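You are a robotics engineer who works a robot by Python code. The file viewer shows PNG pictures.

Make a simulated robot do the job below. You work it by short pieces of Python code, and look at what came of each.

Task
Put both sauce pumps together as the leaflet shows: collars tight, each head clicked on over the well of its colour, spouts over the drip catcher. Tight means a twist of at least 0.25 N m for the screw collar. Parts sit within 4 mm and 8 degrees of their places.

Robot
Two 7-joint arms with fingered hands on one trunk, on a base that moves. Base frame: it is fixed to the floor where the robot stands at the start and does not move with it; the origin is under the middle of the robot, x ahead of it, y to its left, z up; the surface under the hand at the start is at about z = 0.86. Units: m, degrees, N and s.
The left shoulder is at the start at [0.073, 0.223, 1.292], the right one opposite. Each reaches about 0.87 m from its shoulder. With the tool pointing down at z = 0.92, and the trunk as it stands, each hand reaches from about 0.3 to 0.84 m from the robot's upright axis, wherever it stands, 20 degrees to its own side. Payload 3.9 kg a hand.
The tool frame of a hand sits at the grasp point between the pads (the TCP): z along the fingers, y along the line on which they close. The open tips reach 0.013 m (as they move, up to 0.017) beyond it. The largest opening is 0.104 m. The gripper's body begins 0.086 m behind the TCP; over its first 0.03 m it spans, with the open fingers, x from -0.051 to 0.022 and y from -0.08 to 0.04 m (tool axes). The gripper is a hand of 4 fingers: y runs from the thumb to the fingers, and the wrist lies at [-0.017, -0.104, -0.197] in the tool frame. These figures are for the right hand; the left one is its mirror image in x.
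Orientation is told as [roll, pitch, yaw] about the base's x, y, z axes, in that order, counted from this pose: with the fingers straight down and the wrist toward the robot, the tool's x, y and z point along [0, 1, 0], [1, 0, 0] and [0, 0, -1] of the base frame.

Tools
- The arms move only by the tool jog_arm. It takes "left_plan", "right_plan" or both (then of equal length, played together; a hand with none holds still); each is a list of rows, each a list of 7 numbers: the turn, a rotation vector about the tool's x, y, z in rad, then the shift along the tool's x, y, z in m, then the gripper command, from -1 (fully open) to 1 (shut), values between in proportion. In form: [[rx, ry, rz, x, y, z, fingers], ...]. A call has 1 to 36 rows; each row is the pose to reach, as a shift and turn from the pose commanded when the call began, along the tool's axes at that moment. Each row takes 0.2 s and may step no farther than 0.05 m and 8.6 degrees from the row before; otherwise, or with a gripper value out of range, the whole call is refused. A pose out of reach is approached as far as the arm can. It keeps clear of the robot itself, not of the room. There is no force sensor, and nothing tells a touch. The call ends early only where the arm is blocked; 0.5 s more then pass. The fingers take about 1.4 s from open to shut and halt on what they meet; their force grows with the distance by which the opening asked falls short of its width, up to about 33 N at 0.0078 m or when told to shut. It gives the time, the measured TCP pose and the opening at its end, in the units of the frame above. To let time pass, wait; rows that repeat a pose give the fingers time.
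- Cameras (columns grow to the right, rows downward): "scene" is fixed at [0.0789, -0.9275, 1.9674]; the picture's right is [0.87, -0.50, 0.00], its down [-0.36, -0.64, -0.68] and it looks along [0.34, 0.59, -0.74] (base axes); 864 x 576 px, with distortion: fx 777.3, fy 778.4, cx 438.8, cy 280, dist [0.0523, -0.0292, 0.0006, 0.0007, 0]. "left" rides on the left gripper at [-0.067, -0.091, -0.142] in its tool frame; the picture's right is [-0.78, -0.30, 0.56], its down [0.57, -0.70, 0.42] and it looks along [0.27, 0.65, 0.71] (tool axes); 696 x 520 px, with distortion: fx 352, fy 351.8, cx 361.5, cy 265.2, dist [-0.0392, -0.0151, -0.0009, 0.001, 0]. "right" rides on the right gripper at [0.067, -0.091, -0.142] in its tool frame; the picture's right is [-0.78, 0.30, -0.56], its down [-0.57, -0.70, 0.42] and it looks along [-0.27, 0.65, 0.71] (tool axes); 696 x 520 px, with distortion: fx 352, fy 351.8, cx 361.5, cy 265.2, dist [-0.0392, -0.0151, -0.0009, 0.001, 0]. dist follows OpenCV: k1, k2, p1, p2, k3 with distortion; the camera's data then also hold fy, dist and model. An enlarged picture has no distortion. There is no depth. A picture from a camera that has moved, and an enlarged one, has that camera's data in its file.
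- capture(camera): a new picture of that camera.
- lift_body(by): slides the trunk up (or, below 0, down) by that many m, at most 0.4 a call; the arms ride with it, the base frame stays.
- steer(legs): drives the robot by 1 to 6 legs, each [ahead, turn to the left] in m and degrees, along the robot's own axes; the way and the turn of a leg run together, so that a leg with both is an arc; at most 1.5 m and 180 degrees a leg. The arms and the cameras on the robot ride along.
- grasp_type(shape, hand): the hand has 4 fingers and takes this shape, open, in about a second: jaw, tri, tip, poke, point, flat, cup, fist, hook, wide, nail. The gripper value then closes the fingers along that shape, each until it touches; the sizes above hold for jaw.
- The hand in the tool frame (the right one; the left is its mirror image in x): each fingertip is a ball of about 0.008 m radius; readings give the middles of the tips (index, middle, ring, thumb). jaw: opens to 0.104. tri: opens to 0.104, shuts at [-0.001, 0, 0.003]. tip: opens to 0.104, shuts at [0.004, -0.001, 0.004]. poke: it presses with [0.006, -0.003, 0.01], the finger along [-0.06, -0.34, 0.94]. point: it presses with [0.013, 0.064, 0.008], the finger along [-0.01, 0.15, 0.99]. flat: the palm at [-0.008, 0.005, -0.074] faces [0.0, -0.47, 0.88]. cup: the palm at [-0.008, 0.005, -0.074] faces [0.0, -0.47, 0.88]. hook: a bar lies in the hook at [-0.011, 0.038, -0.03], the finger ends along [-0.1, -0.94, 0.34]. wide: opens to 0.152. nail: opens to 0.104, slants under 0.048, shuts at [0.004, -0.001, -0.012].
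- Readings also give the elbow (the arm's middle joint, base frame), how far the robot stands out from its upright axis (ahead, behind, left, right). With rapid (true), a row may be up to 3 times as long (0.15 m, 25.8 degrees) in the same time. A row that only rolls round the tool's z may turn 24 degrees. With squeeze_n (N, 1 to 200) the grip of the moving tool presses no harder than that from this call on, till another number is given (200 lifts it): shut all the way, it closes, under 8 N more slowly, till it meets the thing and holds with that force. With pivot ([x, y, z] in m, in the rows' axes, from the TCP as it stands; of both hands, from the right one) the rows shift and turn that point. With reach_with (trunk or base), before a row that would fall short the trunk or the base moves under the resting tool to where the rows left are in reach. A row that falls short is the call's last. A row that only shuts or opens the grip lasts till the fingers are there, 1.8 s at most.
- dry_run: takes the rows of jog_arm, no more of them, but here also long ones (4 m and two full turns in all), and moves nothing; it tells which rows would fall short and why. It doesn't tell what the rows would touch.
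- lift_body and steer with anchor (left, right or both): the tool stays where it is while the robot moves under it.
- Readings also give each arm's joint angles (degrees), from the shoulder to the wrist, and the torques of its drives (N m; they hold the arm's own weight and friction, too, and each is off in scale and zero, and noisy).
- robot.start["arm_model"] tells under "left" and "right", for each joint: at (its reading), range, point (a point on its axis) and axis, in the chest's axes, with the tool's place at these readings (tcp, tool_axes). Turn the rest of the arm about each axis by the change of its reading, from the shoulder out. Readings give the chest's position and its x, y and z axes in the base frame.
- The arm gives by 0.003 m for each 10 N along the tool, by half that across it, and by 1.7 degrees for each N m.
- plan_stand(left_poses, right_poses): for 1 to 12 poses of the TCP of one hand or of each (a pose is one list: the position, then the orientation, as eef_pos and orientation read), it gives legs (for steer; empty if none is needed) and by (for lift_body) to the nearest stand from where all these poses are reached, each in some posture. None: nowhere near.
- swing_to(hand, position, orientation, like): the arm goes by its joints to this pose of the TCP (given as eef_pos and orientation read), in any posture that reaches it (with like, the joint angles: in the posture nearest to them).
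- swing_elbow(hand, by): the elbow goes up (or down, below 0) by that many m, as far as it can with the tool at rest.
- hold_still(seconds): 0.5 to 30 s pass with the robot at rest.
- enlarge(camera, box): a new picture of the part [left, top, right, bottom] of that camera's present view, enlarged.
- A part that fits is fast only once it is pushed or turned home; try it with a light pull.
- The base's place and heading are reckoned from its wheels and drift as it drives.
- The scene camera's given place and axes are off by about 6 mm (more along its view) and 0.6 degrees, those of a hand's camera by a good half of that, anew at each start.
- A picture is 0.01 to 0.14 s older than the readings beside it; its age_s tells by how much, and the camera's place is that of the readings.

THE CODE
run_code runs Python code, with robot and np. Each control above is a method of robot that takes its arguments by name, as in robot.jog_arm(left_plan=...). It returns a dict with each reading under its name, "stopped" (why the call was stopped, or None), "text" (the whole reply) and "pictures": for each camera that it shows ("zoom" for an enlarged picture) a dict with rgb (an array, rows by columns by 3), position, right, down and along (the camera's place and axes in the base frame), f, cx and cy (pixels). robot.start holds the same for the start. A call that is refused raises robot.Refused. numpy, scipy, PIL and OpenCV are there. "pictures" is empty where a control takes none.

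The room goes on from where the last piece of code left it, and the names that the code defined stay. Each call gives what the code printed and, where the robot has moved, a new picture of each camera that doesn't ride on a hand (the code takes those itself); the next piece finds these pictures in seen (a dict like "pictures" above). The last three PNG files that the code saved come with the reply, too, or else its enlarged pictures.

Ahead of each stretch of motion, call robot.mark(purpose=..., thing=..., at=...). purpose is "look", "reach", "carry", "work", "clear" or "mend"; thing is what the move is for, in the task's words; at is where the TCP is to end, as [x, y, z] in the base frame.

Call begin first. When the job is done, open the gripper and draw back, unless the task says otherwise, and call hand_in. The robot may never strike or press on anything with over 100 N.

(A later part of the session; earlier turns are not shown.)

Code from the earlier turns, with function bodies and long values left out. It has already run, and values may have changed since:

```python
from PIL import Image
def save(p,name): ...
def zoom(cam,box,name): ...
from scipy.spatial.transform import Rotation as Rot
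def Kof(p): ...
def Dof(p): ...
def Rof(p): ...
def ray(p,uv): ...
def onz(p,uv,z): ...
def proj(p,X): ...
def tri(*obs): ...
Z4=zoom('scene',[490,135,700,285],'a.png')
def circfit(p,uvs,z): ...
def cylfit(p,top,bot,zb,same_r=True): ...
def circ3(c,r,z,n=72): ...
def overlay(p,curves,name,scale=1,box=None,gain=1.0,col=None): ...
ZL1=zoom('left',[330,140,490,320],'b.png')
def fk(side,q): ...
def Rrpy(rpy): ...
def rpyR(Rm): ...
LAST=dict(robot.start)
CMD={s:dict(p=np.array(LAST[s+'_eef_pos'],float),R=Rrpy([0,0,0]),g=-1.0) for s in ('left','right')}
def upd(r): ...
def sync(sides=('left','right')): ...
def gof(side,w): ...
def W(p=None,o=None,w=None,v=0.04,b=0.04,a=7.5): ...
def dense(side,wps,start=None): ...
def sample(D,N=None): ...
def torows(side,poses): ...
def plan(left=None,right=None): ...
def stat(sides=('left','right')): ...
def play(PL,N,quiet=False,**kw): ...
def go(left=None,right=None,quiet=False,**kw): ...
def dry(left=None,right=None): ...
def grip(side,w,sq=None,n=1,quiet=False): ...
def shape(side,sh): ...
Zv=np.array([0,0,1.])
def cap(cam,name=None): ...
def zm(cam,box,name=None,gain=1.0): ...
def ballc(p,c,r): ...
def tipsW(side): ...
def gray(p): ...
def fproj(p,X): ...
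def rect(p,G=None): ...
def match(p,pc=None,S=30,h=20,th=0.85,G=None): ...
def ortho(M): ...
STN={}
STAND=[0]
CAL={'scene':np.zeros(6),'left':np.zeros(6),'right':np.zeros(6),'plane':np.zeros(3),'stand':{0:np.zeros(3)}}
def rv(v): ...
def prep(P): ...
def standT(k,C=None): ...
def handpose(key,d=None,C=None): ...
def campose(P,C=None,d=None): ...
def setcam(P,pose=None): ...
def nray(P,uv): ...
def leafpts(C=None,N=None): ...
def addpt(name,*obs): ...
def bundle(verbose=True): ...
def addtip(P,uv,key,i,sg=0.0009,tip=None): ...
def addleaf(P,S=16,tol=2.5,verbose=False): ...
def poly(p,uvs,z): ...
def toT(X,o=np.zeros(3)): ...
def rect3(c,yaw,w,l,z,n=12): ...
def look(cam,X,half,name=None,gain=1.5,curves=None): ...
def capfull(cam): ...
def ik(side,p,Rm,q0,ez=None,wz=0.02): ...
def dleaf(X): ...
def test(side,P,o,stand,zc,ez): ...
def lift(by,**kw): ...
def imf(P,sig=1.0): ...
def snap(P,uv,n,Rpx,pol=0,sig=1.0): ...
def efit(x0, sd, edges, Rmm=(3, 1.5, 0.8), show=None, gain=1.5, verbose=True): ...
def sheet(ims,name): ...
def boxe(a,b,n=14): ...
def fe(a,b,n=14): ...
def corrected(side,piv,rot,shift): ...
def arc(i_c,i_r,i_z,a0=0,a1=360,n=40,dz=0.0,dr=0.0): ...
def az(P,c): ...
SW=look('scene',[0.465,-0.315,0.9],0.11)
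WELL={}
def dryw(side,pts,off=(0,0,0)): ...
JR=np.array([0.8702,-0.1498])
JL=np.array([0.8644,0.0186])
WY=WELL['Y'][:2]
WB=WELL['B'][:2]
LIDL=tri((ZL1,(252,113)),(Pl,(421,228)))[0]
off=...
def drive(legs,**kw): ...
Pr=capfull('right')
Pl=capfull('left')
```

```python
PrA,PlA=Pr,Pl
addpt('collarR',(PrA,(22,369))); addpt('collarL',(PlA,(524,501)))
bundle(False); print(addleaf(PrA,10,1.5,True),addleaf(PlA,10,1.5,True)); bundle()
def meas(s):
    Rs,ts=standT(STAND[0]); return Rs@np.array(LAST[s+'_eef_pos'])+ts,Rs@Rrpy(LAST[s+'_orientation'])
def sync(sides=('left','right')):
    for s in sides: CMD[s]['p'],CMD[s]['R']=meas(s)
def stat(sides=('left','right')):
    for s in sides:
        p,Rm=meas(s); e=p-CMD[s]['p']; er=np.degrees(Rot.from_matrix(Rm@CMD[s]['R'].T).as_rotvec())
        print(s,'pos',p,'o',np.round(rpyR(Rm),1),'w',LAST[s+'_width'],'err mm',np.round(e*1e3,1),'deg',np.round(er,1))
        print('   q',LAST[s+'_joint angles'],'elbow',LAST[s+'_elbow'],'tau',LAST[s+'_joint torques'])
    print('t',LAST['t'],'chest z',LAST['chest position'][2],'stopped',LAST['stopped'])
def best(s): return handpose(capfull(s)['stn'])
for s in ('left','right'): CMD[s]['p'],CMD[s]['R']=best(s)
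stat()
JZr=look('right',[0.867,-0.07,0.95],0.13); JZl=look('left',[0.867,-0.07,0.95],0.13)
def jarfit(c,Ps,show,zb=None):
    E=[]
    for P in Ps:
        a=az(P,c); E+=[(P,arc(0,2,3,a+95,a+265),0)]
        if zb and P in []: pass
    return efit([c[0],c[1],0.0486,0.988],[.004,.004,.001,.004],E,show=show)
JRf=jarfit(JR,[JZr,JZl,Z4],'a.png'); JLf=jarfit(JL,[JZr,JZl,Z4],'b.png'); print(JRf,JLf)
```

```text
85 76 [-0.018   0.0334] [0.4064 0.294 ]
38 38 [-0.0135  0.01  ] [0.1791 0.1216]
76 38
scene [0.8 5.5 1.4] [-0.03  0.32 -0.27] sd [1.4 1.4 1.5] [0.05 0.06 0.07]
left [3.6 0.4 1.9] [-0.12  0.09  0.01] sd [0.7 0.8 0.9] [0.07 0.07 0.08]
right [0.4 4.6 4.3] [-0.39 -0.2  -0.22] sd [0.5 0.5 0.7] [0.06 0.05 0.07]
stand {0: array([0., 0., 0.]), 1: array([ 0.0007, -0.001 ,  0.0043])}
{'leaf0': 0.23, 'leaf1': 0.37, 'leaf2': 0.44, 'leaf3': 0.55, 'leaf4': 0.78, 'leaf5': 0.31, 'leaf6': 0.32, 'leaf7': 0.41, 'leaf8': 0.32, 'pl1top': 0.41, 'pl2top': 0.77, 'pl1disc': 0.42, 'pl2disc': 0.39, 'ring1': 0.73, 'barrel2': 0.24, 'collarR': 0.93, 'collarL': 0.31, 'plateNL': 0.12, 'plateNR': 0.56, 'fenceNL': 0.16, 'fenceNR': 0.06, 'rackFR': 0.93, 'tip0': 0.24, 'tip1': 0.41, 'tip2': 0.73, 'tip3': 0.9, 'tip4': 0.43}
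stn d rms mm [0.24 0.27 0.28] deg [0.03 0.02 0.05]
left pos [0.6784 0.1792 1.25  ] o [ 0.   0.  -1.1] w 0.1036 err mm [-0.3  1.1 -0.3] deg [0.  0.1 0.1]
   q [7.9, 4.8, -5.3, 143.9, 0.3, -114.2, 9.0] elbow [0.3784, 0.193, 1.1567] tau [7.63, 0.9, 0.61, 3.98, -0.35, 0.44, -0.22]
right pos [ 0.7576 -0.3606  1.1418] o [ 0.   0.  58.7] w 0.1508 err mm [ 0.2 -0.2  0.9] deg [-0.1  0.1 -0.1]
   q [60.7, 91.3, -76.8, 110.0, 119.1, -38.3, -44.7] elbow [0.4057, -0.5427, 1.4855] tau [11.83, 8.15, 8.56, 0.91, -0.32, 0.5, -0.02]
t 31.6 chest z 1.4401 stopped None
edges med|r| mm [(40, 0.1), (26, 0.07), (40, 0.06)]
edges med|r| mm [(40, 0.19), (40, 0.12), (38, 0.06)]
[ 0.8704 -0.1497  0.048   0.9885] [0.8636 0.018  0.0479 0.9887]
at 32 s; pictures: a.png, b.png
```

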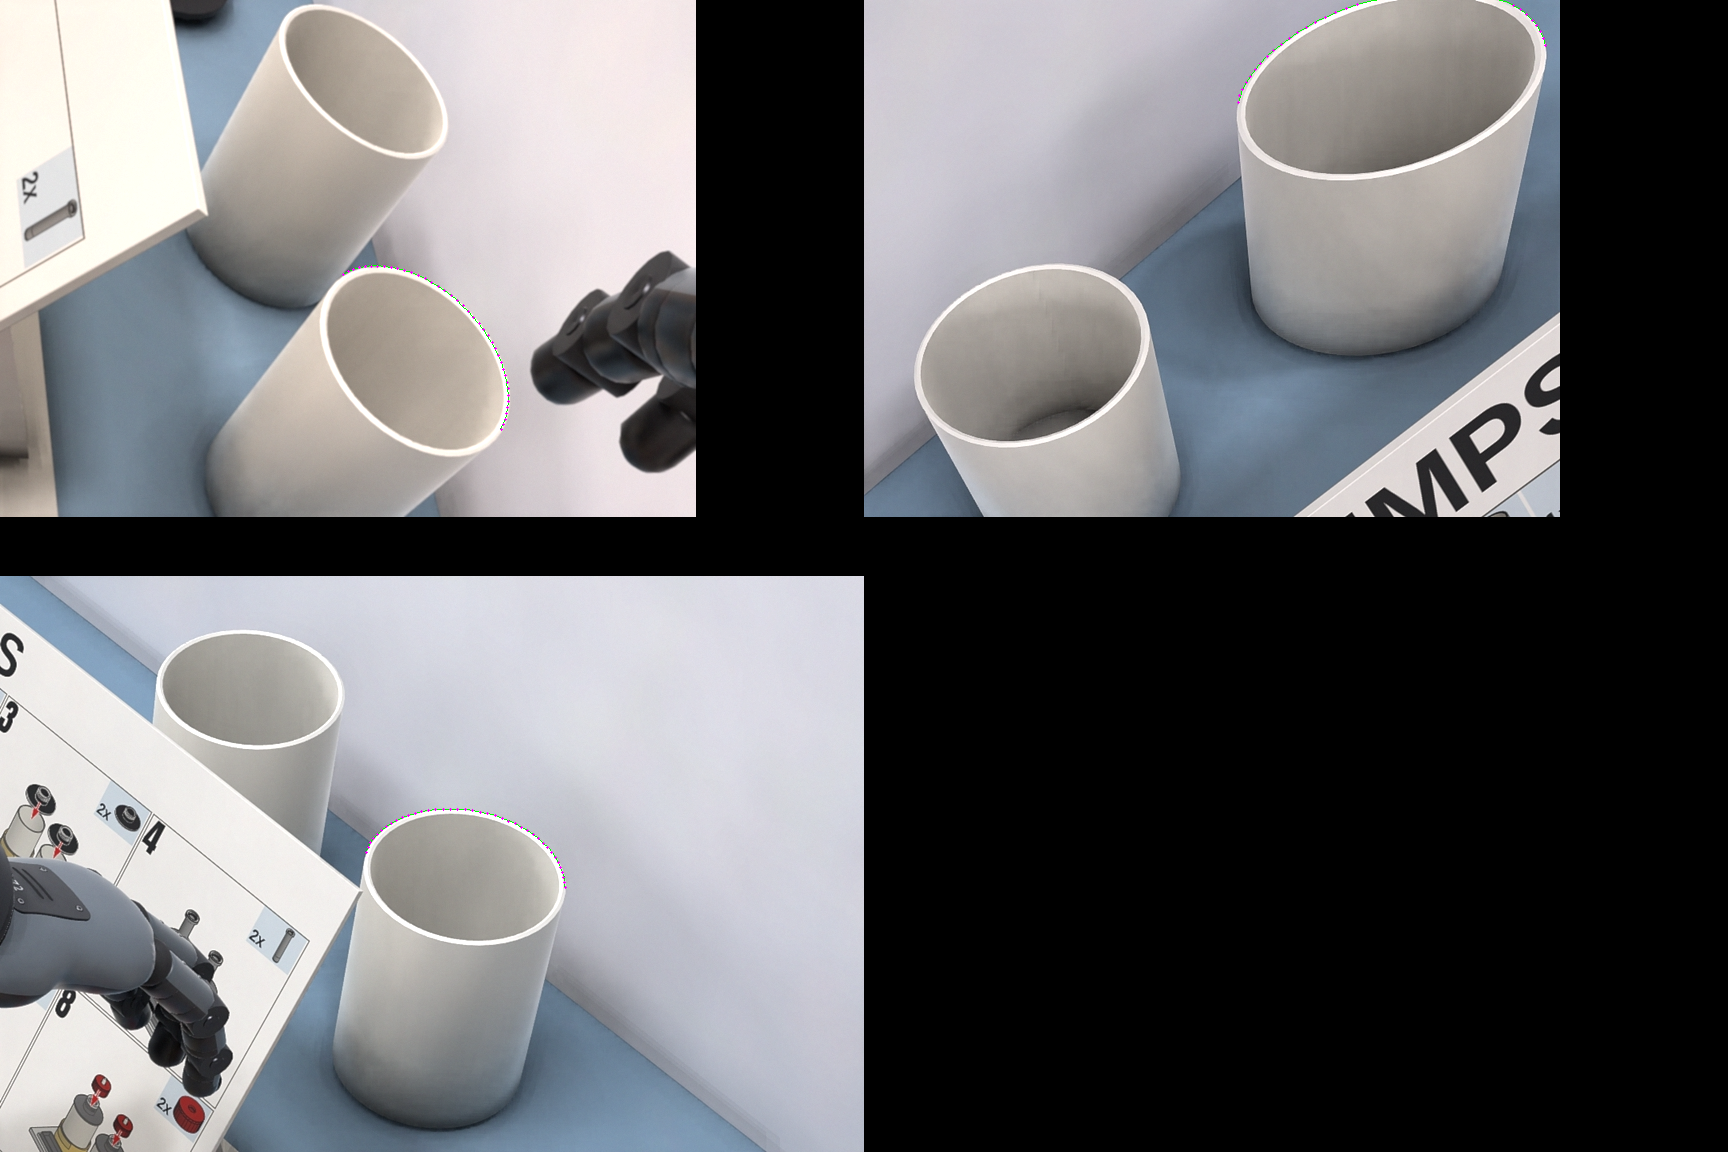

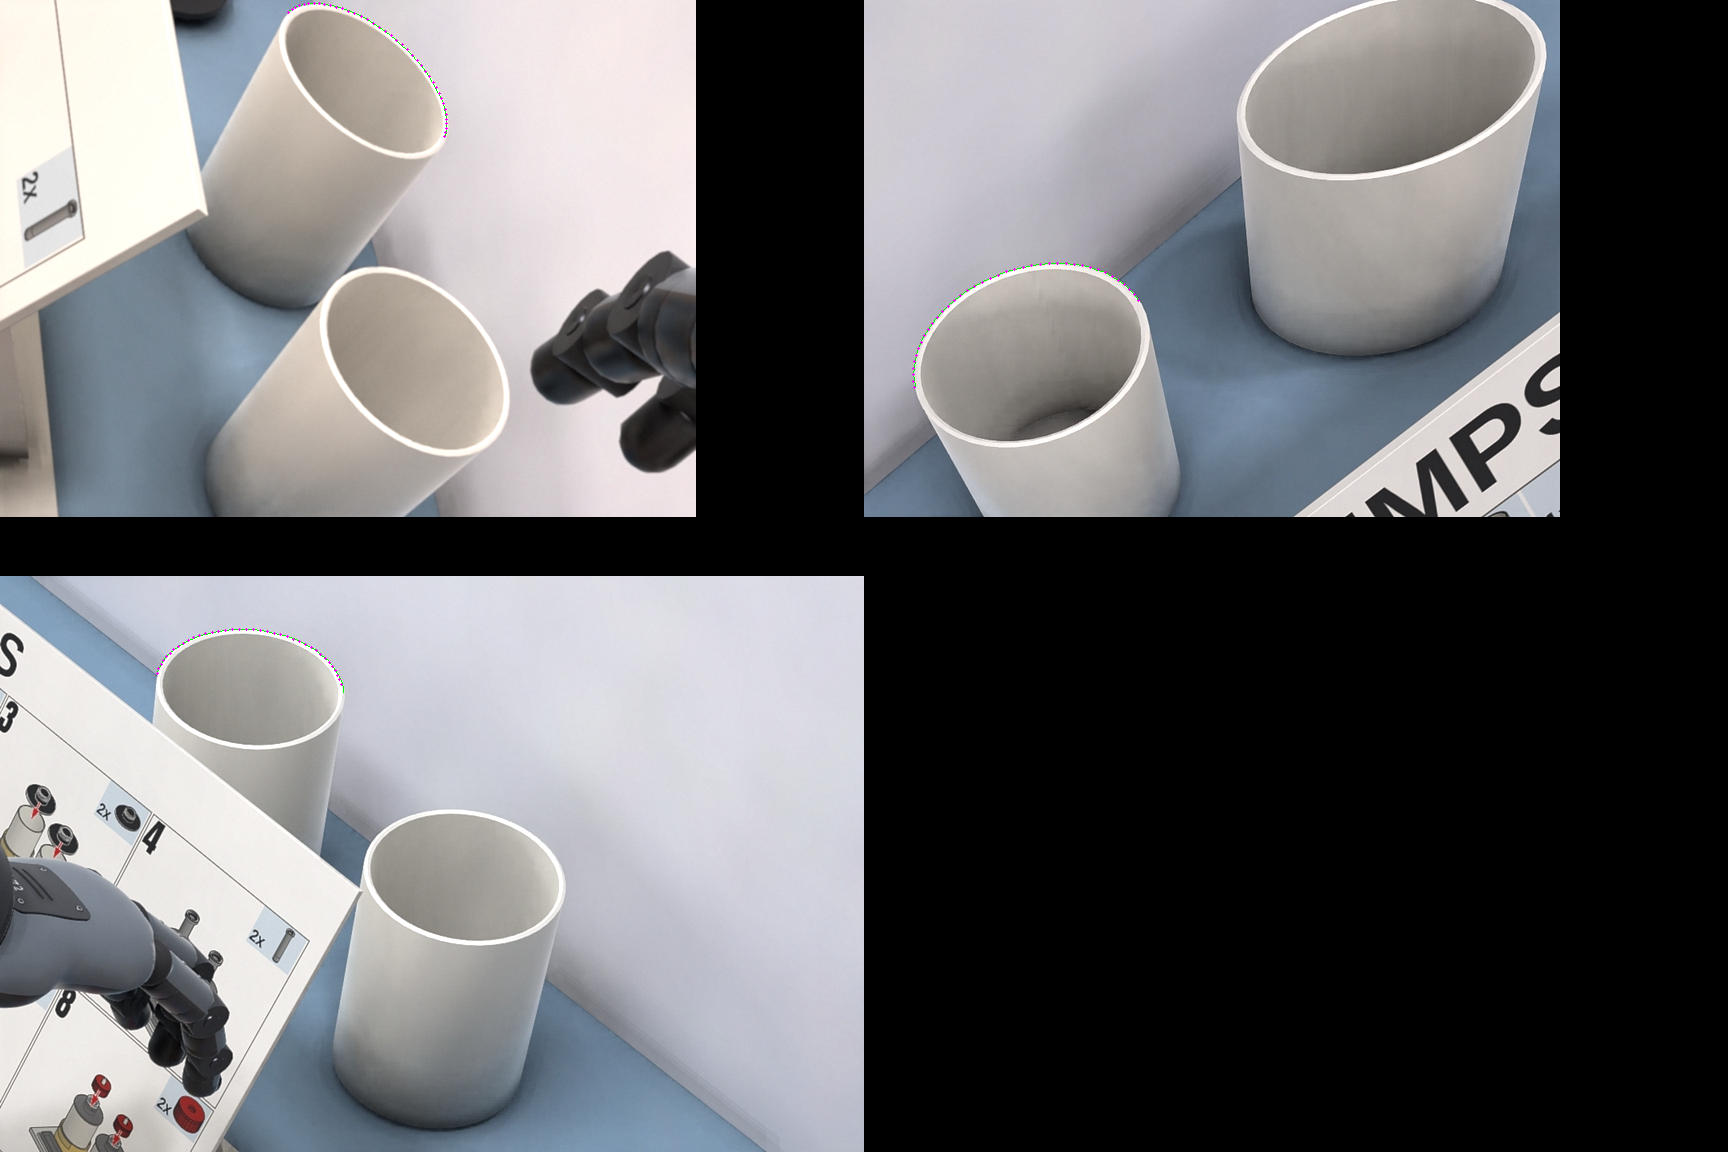

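```python
JR=JRf[:2];JL=JLf[:2]
def tcp_for(X,o,off): return np.asarray(X,float)-Rrpy(o)@np.asarray(off,float)
oJ=[0,0,80]; gJ=tcp_for([*JR,0.975],oJ,[-0.005,0,0])
robot.mark(purpose='reach',thing='jar',at=list(gJ))
wp=[W([0.845,-0.24,1.09],oJ,0.125,b=0.05),W(gJ+[0,0,0.04],None,0.122,v=0.03)]
r=dry(right=wp+[W(gJ)])
if 'every row is in reach' in r['text']:
    go(right=wp); print(LAST['right_fingertips'])
    A=look('right',[*JR,0.99],0.1,'a.png',gain=1.1,curves=[circ3(JR,0.048,0.9886)])
    def armclear(side):
        pts=fk(side,LAST[side+'_joint angles'])[2]@np.array(LAST['chest axes'])+LAST['chest position']; return dleaf(np.linspace(pts[3],pts[5],20)).min(),pts[3],pts[5]
    print(armclear('right'))
```

```text
10 rows: every row is in reach
right fingertips at the last pose, as now bent (base frame): [[0.864, -0.068, 0.989], [0.89, -0.072, 0.988], [0.914, -0.08, 0.989], [0.849, -0.233, 0.989]]
right pos [ 0.8651 -0.1487  1.0146] o [-0.1  0.3 79.8] w 0.1232 err mm [-0.3  0.  -0.4] deg [-0.3 -0.  -0.2]
   q [63.3, 38.0, -76.7, 64.8, 112.4, -46.7, -59.4] elbow [0.5672, -0.383, 1.3601] tau [17.93, 6.19, 7.05, 2.76, -0.27, 0.33, 0.06]
t 33.9 chest z 1.4403 stopped None
[[0.0124, 0.0667, -0.0027], [-0.0112, 0.0682, -0.0024], [-0.0365, 0.0693, -0.0051], [0.0001, -0.0681, -0.0035]]
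(np.float64(0.14708924301637882), array([ 0.5665, -0.3848,  1.359 ]), array([ 0.8597, -0.2571,  1.211 ]))
at 34 s; pictures: scene, a.png
```

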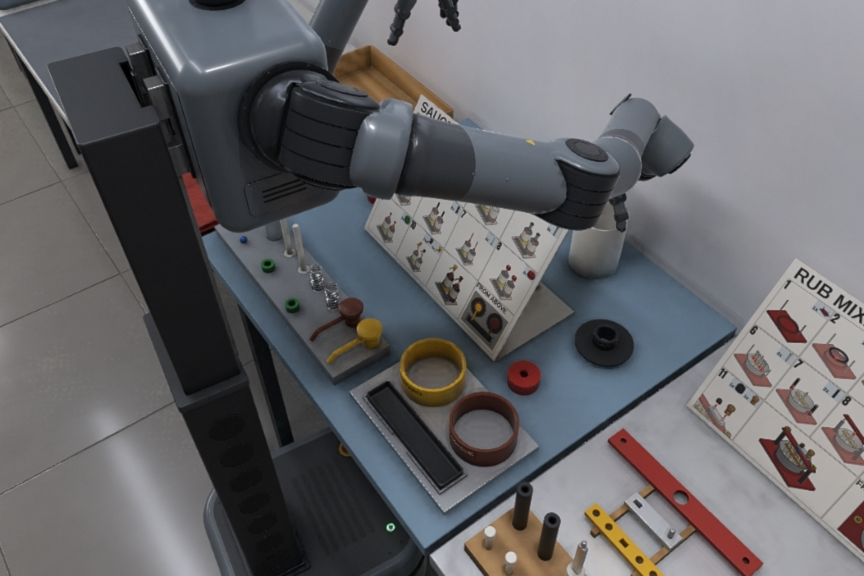

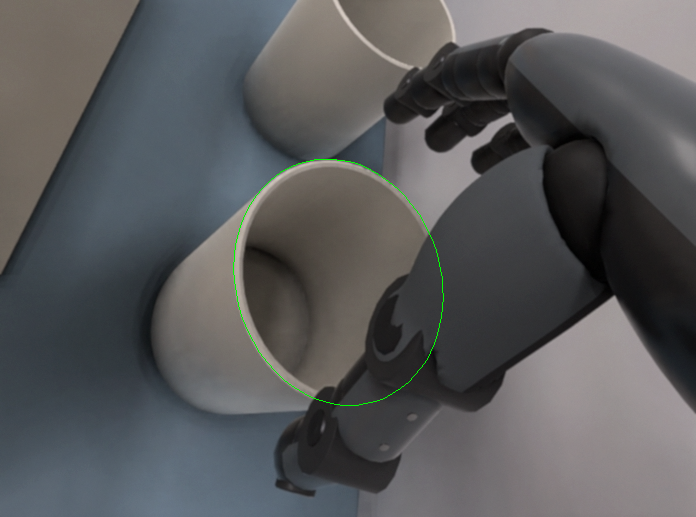

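```python
go(right=[W(gJ,v=0.02)],quiet=True)
grip('right',0.0,sq=28)
A0=look('right',[*JR,0.95],0.11,'a.png',gain=1.1,curves=[circ3(JR,0.048,0.9886),circ3(JR,0.048,0.861)])
robot.mark(purpose='carry',thing='jar',at=[*WY,0.987])
go(right=[W(gJ+[0,0,0.075],v=0.025)]); print(LAST['right_fingertips'])
A=look('right',[*JR,1.025],0.11,'b.png',gain=1.1,curves=[circ3(JR,0.048,0.9886+.075),circ3(JR,0.048,0.861+.075)])
```

```text
right pos [ 0.8639 -0.1493  0.9766] o [-0.1  0.6 79.7] w 0.0912 err mm [-1.5 -0.5  1.6] deg [-0.6  0.  -0.3]
   q [60.4, 32.2, -75.0, 56.0, 111.7, -46.9, -64.4] elbow [0.5658, -0.3613, 1.3373] tau [17.43, 5.72, 5.2, 2.47, -0.37, 0.48, -0.09]
t 36.9 chest z 1.4405 stopped None
   tips [[0.0117, 0.0547, 0.0034], [-0.0112, 0.0519, 0.0047], [-0.0338, 0.049, 0.0], [-0.0016, -0.0561, 0.0024]]
right pos [ 0.8645 -0.1476  1.0484] o [-0.2  0.3 79.9] w 0.0902 err mm [-0.9  1.1 -1.6] deg [-0.3 -0.1 -0.1]
   q [66.6, 42.3, -78.1, 71.1, 113.0, -46.9, -55.1] elbow [0.5689, -0.4029, 1.3811] tau [18.8, 5.82, 8.68, 2.25, -0.12, 0.25, 0.0]
t 38.2 chest z 1.4407 stopped None
[[0.0127, 0.0544, 0.0045], [-0.0108, 0.0529, 0.0038], [-0.0338, 0.049, 0.0], [0.0003, -0.053, 0.0031]]
at 38 s; pictures: scene, a.png, b.png
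```

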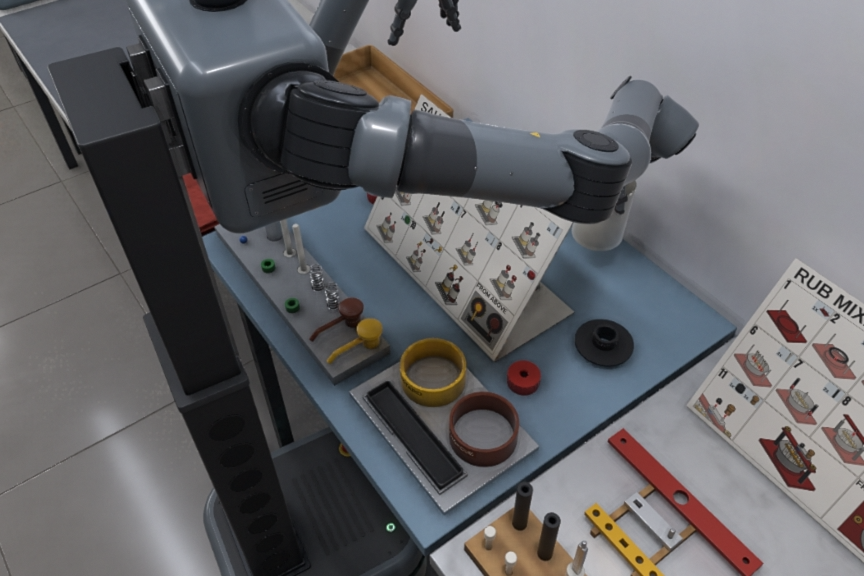

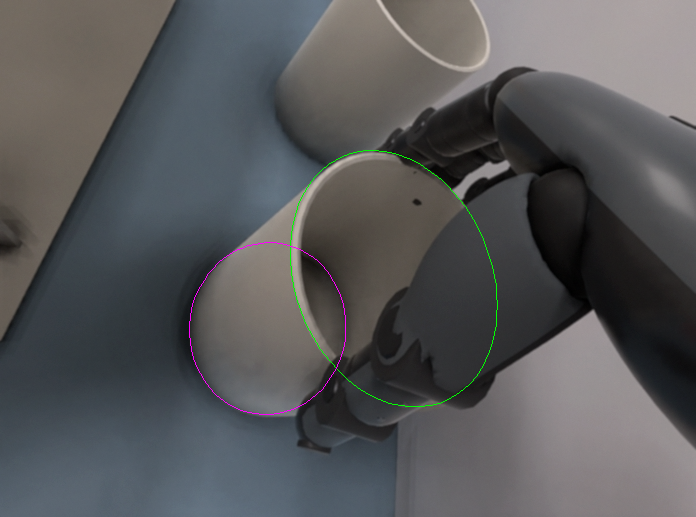

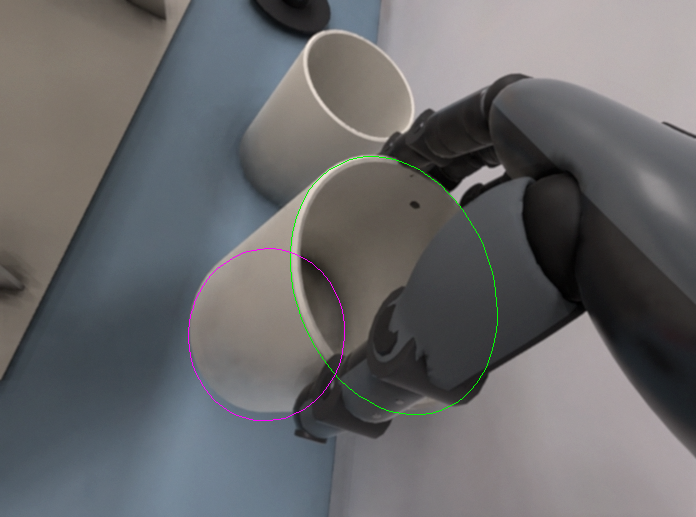

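```python
oW=[0,0,115]; hY=tcp_for([*WY,1.042],oW,[-0.005,0,0])
wp=[W([0.84,-0.375,1.052],[0,0,80],b=0.07),W([0.57,-0.375,1.05],[0,0,102],b=0.07),W(hY,oW,v=0.03)]
r=dry(right=wp+[W(hY-[0,0,0.056])])
if 'every row is in reach' in r['text']:
    go(right=wp)
    cv=[circ3(WY,0.048,1.0556),circ3(WY,0.048,0.928),circ3(WY,0.0553,0.916)]
    A=look('right',[*WY,0.99],0.11,'a.png',gain=1.1,curves=cv); B=look('scene',[*WY,0.98],0.11,'b.png',gain=1.1,curves=cv)
```

```text
20 rows: every row is in reach
right fingertips at the last pose, as now bent (base frame): [[0.414, -0.203, 0.982], [0.435, -0.194, 0.982], [0.458, -0.188, 0.986], [0.469, -0.295, 0.983]]
right pos [ 0.4497 -0.2443  1.0431] o [  0.    0.1 114.8] w 0.0916 err mm [0.6 2.4 1.1] deg [-0.1 -0.  -0.2]
   q [-31.6, 24.0, -9.0, 143.8, 57.6, -108.8, -86.0] elbow [0.1619, -0.3723, 1.2029] tau [0.86, 3.12, 1.69, 9.22, 0.16, -0.07, 0.04]
t 44.3 chest z 1.4408 stopped None
at 44 s; pictures: scene, a.png, b.png
```

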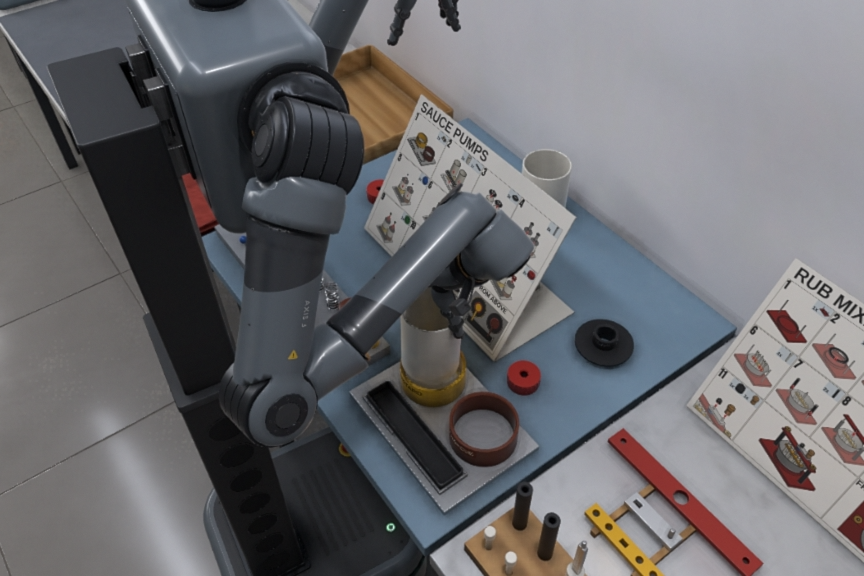

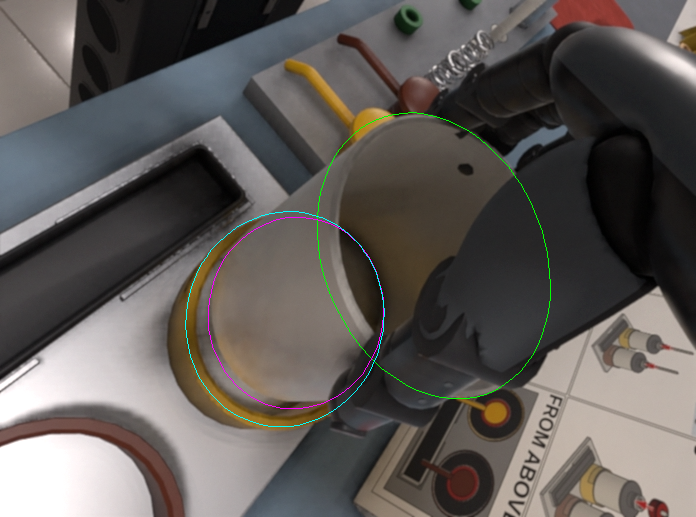

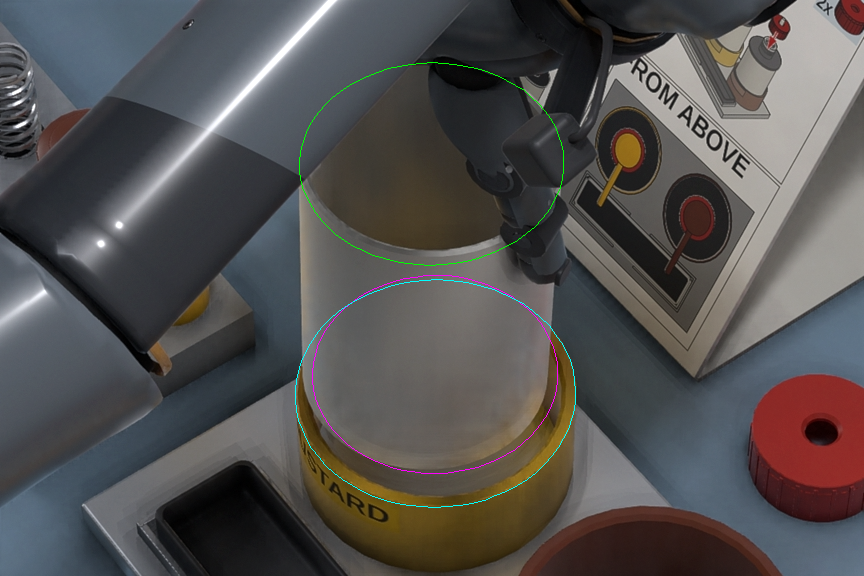

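```python
def frame(x):
    a=np.array([x[3],x[4],1.]);a/=np.linalg.norm(a); e1=np.cross([0,1,0],a);e1/=np.linalg.norm(e1); return e1,np.cross(a,e1),a
def val(x,v): return x[v] if isinstance(v,int) else (v(x) if callable(v) else v)
def ring(P,r,h,a0,a1,n=24,pol=0):
    def fn(x):
        e1,e2,a=frame(x); c=x[:3]+a*val(x,h); d=P['position']-c; t=np.arctan2(d@e2,d@e1)+np.radians(np.linspace(a0,a1,n))[:,None]
        return c+val(x,r)*(np.cos(t)*e1+np.sin(t)*e2)
    return (P,fn,pol)
def sil(P,r,h0,h1,sgn,n=16,pol=0):
    def fn(x):
        e1,e2,a=frame(x); d=P['position']-x[:3]; rr=val(x,r); t=np.arctan2(d@e2,d@e1)+sgn*np.arccos(min(1,rr/np.hypot(d@e1,d@e2)))
        return x[:3]+a*np.linspace(val(x,h0),val(x,h1),n)[:,None]+rr*(np.cos(t)*e1+np.sin(t)*e2)
    return (P,fn,pol)
def sheet(ims,name,maxw=1500):
    cols=min(2,len(ims)); rows=int(np.ceil(len(ims)/cols)); ims=[i.crop(((i.width-696)//2,(i.height-517)//2,(i.width+696)//2,(i.height+517)//2)) if i.width>700 else i for i in ims]
    w=max(i.width for i in ims);h=max(i.height for i in ims); S=Image.new('RGB',(w*cols,h*rows))
    for k,i in enumerate(ims): S.paste(i,(w*(k%cols),h*(k//cols)))
    S.save(name)
HJ=0.1286
E=[ring(A,0.048,HJ,-80,10),ring(A,0.048,HJ,-160,-90),sil(A,0.048,0.01,0.11,-1),ring(A,0.048,0.0,-30,30),
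   sil(B,0.048,0.02,0.11,-1),sil(B,0.048,0.02,0.07,1),ring(B,0.0455,HJ,-55,20),ring(B,0.048,0.0,-70,70)]
xj=efit([WY[0]-0.002,WY[1]+0.002,0.930,0,0.03],[.005,.005,.005,.05,.05],E,Rmm=(4,2,1),show='a.png',gain=1.2); print(xj,(xj[:2]-WY)*1e3,np.degrees(xj[3:5]))
E=[ring(A,0.0553,0.0,-60,60),ring(A,0.0553,-0.044,-40,40),ring(B,0.0553,0.0,-100,100)]
print(efit([*WY,0.916,0,0],[.003,.003,.001,1e-4,1e-4],E[:2],Rmm=(2,1)),efit([*WY,0.916,0,0],[.003,.003,.001,1e-4,1e-4],E[2:],Rmm=(2,1)),WY)
```

```text
edges med|r| mm [(15, 0.27), (14, 0.32), (10, 0.5), (23, 0.16), (15, 0.37), (16, 0.21), (12, 0.28), (23, 0.14)]
[ 0.4513 -0.2421  0.9283  0.0233  0.0175] [-2.3646  2.4825] [1.3366 1.0029]
edges med|r| mm [(22, 0.17), (24, 0.06)]
edges med|r| mm [(20, 0.1)]
[ 0.4538 -0.2459  0.9161  0.      0.    ] [ 0.4542 -0.2441  0.916   0.     -0.    ] [ 0.4537 -0.2446]
at 44 s; pictures: a.png
```

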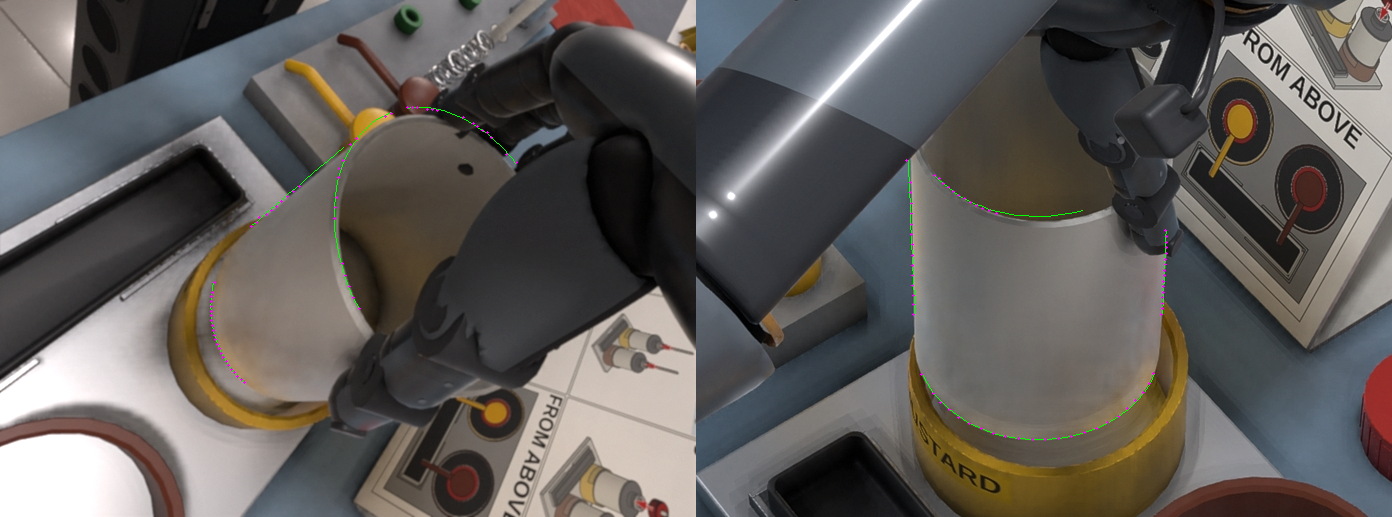

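```python
addpt('plateNL',(A,(220,116)))
bundle(False); print(STN[A['stn']]['d'], CAL['stand'])
E=[ring(A,0.0553,0.0,-60,60),ring(A,0.0553,-0.044,-40,40),ring(B,0.0553,0.0,-100,100)]
w1=efit([*WY,0.916,0,0],[.003,.003,.001,1e-4,1e-4],E[:2],Rmm=(2,1));w2=efit([*WY,0.916,0,0],[.003,.003,.001,1e-4,1e-4],E[2:],Rmm=(2,1));print(w1,w2)
E=[ring(A,0.0455,HJ,-75,25),ring(A,0.048,HJ,-150,-100),sil(A,0.048,0.01,0.11,-1),ring(A,0.048,0.0,-30,30),
   sil(B,0.048,0.02,0.11,-1),sil(B,0.048,0.02,0.07,1),ring(B,0.0455,HJ,-55,20),ring(B,0.048,0.0,-70,70)]
xj=efit([0.4513,-0.2421,0.9283,0.02,0.0175],[.005,.005,.005,.05,.05],E,Rmm=(3,2,1),show='a.png',gain=1.2); print(xj,(xj[:2]-WY)*1e3,np.degrees(xj[3:5]))
```

```text
[-0.0002  0.0001  0.0007  0.0003 -0.0004  0.0008] {0: array([0., 0., 0.]), 1: array([ 0.0005, -0.001 ,  0.0046])}
edges med|r| mm [(23, 0.12), (24, 0.07)]
edges med|r| mm [(20, 0.07)]
[ 0.4537 -0.2453  0.9162 -0.      0.    ] [ 0.4543 -0.2443  0.916   0.     -0.    ]
edges med|r| mm [(19, 0.18), (17, 0.19), (15, 0.21), (24, 0.08), (16, 0.13), (16, 0.09), (24, 0.1), (24, 0.17)]
[ 0.4515 -0.2409  0.9267  0.0311  0.0018] [-2.2208  3.6371] [1.7823 0.1041]
at 44 s; pictures: a.png
```

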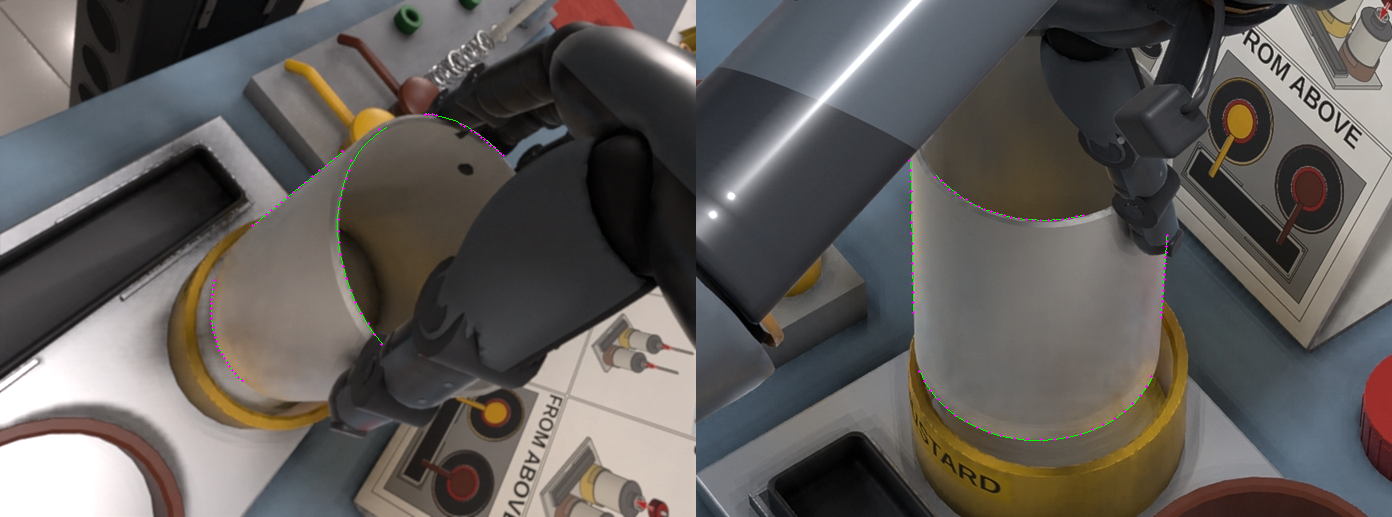

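```python
def align(side,x,target,dz=0.0):
    a=frame(x)[2]; rot=np.cross(a,Zv); rot=rot/(np.linalg.norm(rot)+1e-12)*np.arccos(np.clip(a[2],-1,1))
    return corrected(side,x[:3],rot,np.array([target[0]-x[0],target[1]-x[1],dz]))
WY=np.array([0.4540,-0.2447])
p1,R1_=align('right',xj,WY,-0.006)
go(right=[W(p1,R1_,v=0.005)])
def jarlook(c,zb,name='a.png'):
    A=look('right',[*c,zb+0.06],0.11); B=look('scene',[*c,zb+0.05],0.11)
    E=[ring(A,0.0455,HJ,-75,25),ring(A,0.048,HJ,-150,-100),sil(A,0.048,0.02,0.11,-1),ring(A,0.048,0.0,-30,30),
       sil(B,0.048,0.02,0.11,-1),sil(B,0.048,0.02,0.07,1),ring(B,0.0455,HJ,-55,20),ring(B,0.048,0.0,-70,70)]
    x=efit([*c,zb,0,0],[.005,.005,.005,.05,.05],E,Rmm=(3,2,1),show=name,gain=1.2); print(x,(x[:2]-c)*1e3,np.degrees(x[3:5])); return x,A,B
xj,A,B=jarlook(WY,0.9207)
```

```text
right pos [ 0.448  -0.2498  1.036 ] o [ -1.6   0.6 114.9] w 0.0914 err mm [-0.1  0.9  0.1] deg [ 0.   0.1 -0.1]
   q [-33.7, 23.7, -8.5, 143.7, 56.1, -106.8, -89.5] elbow [0.1487, -0.3709, 1.2087] tau [0.52, 2.9, 1.93, 9.21, 0.11, -0.04, 0.03]
t 45.9 chest z 1.441 stopped None
edges med|r| mm [(23, 0.23), (6, 0.18), (16, 0.09), (14, 0.13), (16, 0.16), (12, 0.09), (24, 0.07), (16, 0.05)]
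[ 0.4527 -0.2462  0.9211 -0.0003 -0.003 ] [-1.3348 -1.4952] [-0.0198 -0.1741]
at 46 s; pictures: scene, a.png
```

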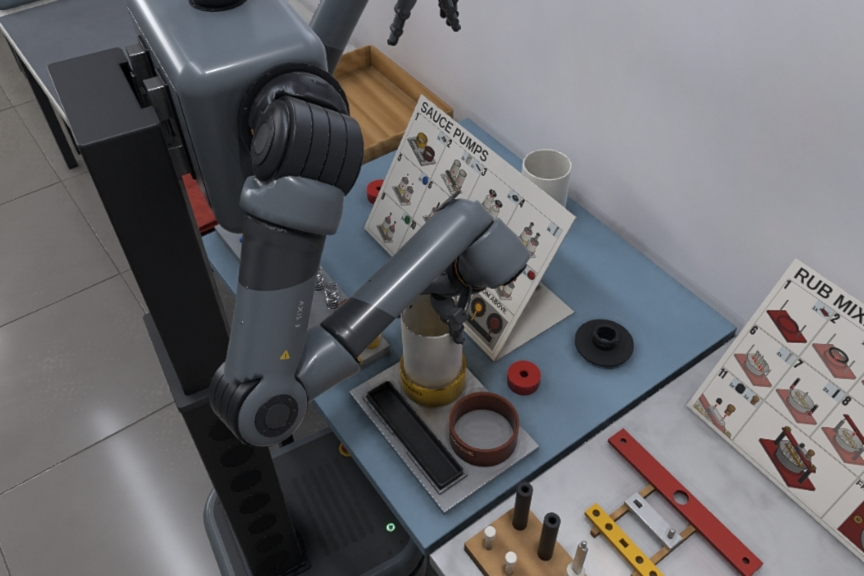

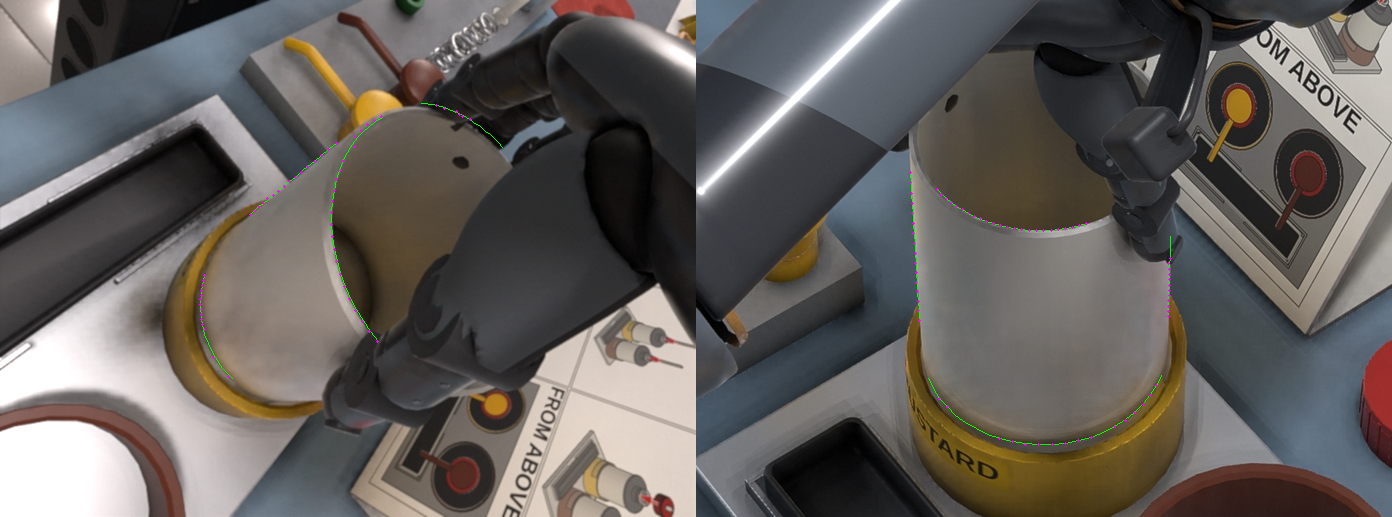

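```python
c=CMD['right']['p']+[0.0012,0.0018,0]
go(right=[W(c-[0,0,0.003],v=0.004,b=0.001),W(c-[0,0,0.012],v=0.006,b=0),W(c-[0,0,0.049],v=0.012)])
cv=[circ3(WY,0.048,0.872+HJ),circ3(WY,0.0553,0.916)]
B=look('scene',[*WY,0.95],0.11,'b.png',gain=1.1,curves=cv)
```

```text
right pos [ 0.4476 -0.248   0.9908] o [ -1.7   0.6 115. ] w 0.0911 err mm [-1.7  0.9  3.9] deg [ 0.1 -0.  -0. ]
   q [-32.6, 30.9, -13.5, 136.8, 57.0, -95.6, -90.8] elbow [0.1565, -0.4036, 1.218] tau [-1.13, 2.83, 1.09, 6.63, 0.06, 0.36, -0.15]
t 47.8 chest z 1.4409 stopped None
at 48 s; pictures: scene, b.png
```

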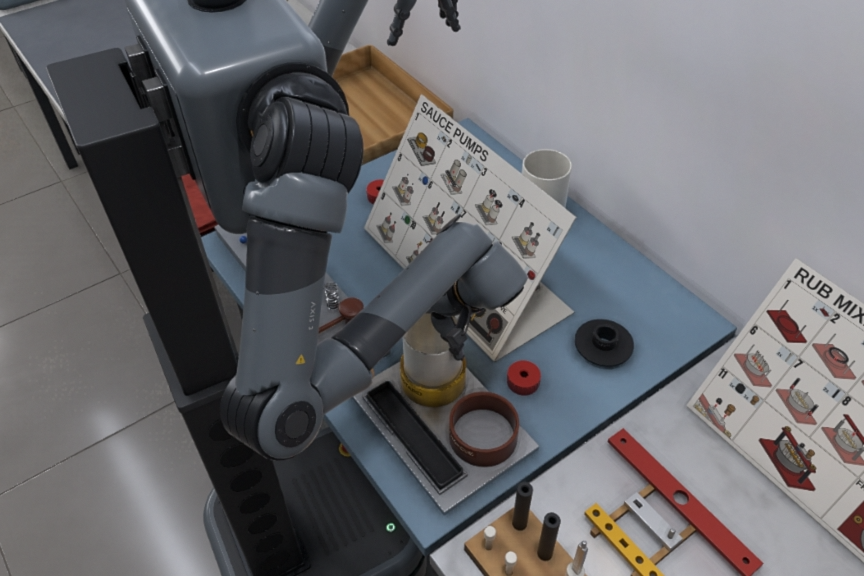

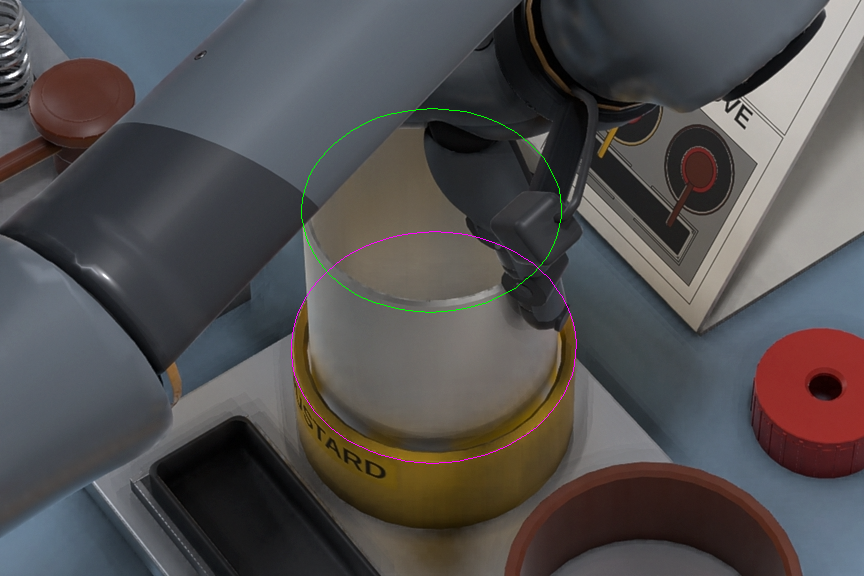

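```python
A=look('right',[*WY,0.97],0.09); B=look('scene',[*WY,0.97],0.07)
E=[ring(A,0.0455,0,-75,25),ring(A,0.048,0,-150,-100),sil(A,0.048,-0.07,-0.01,-1),sil(B,0.048,-0.08,-0.02,-1),ring(B,0.0455,0,-55,20)]
x=efit([*WY,1.003,0,0],[.003,.003,.005,.01,.01],E,Rmm=(3,2,1),show='a.png',gain=1.2); print(x)
a=az(SW,WB)
for E in ([(SW,arc(0,2,3,a+130,a+230),0)],):
    print('inner floor',efit([*WB,0.0496,0.872],[.0001,.0001,.002,.005],E))
```

```text
edges med|r| mm [None, None, (15, 0.06), (16, 0.03), None]
[ 0.4537 -0.2451  1.003   0.0024 -0.0004]
edges med|r| mm [(40, 0.11)]
inner floor [ 0.4689 -0.3804  0.0496  0.8719]
at 48 s; pictures: a.png
```

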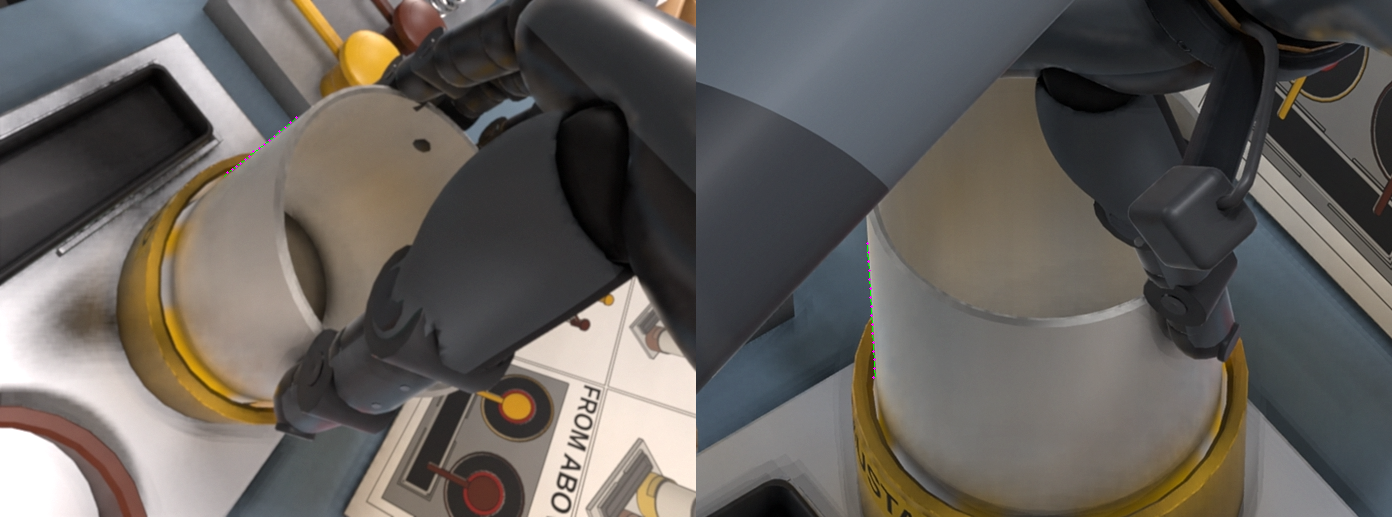

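```python
def val(x,v): return x[v] if (isinstance(v,int) and v>=5) else (v(x) if callable(v) else v)
E=[ring(A,0.0455,0,-75,25),ring(A,0.048,0,-150,-100),sil(A,0.048,-0.07,-0.01,-1),sil(B,0.048,-0.08,-0.02,-1),ring(B,0.0455,0,-55,20)]
x=efit([*WY,1.003,0,0],[.003,.003,.005,.01,.01],E,Rmm=(2,1.5,1),show='a.png',gain=1.2); print(x)
print(best('right')[0], CMD['right']['p'])
```

```text
edges med|r| mm [(23, 0.41), (20, 0.08), (14, 0.08), (16, 0.18), (24, 0.14)]
[ 0.4535 -0.2441  1.0039 -0.0039  0.0092]
[ 0.4484 -0.2478  0.9911] [ 0.4493 -0.2489  0.9869]
at 48 s; pictures: a.png
```

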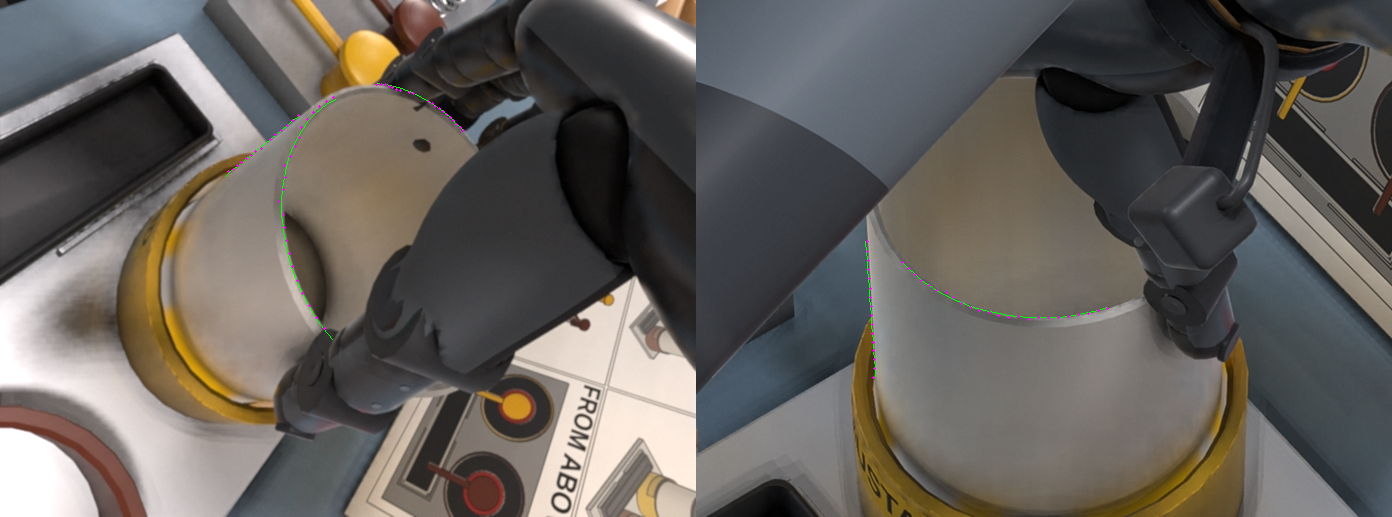

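```python
robot.mark(purpose='work',thing='jar',at=[0.4485,-0.248,0.987])
c=CMD['right']['p'].copy()
go(right=[W(c+[-0.0005,0.0005,-0.006],v=0.002)]); print(best('right')[0],LAST['right_fingertips'])
def rimfit(c,z,name='a.png'):
    A=look('right',[*c,0.97],0.09); B=look('scene',[*c,0.97],0.07)
    E=[ring(A,0.045,-0.001,-75,25),ring(A,0.048,0,-150,-100),sil(A,0.048,-0.07,-0.01,-1),sil(B,0.048,-0.08,-0.02,-1),ring(B,0.045,-0.001,-55,20)]
    x=efit([*c,z,0,0],[.003,.003,.005,.01,.01],E,Rmm=(2,1.5,1),show=name,gain=1.2); print(x); return x
rimfit(WY,1.002)
```

```text
right pos [ 0.4476 -0.248   0.9898] o [ -2.    0.7 114.8] w 0.0914 err mm [-1.2  0.4  8.9] deg [ 0.1 -0.3 -0.2]
   q [-32.8, 31.0, -13.5, 136.7, 56.9, -95.2, -91.0] elbow [0.1511, -0.4021, 1.2209] tau [-3.49, 3.5, -0.75, 2.14, -0.3, 0.51, -0.34]
t 49.1 chest z 1.4411 stopped None
[ 0.4486 -0.2488  0.9892] [[0.0116, 0.0553, 0.0039], [-0.0115, 0.0521, 0.0032], [-0.0342, 0.048, 0.0005], [-0.0011, -0.0542, 0.0033]]
edges med|r| mm [(16, 0.04), (16, 0.09), (15, 0.14), (16, 0.05), (10, 0.46)]
[ 0.4542 -0.2442  1.0013  0.0067  0.0038]
at 49 s; pictures: scene, a.png
```

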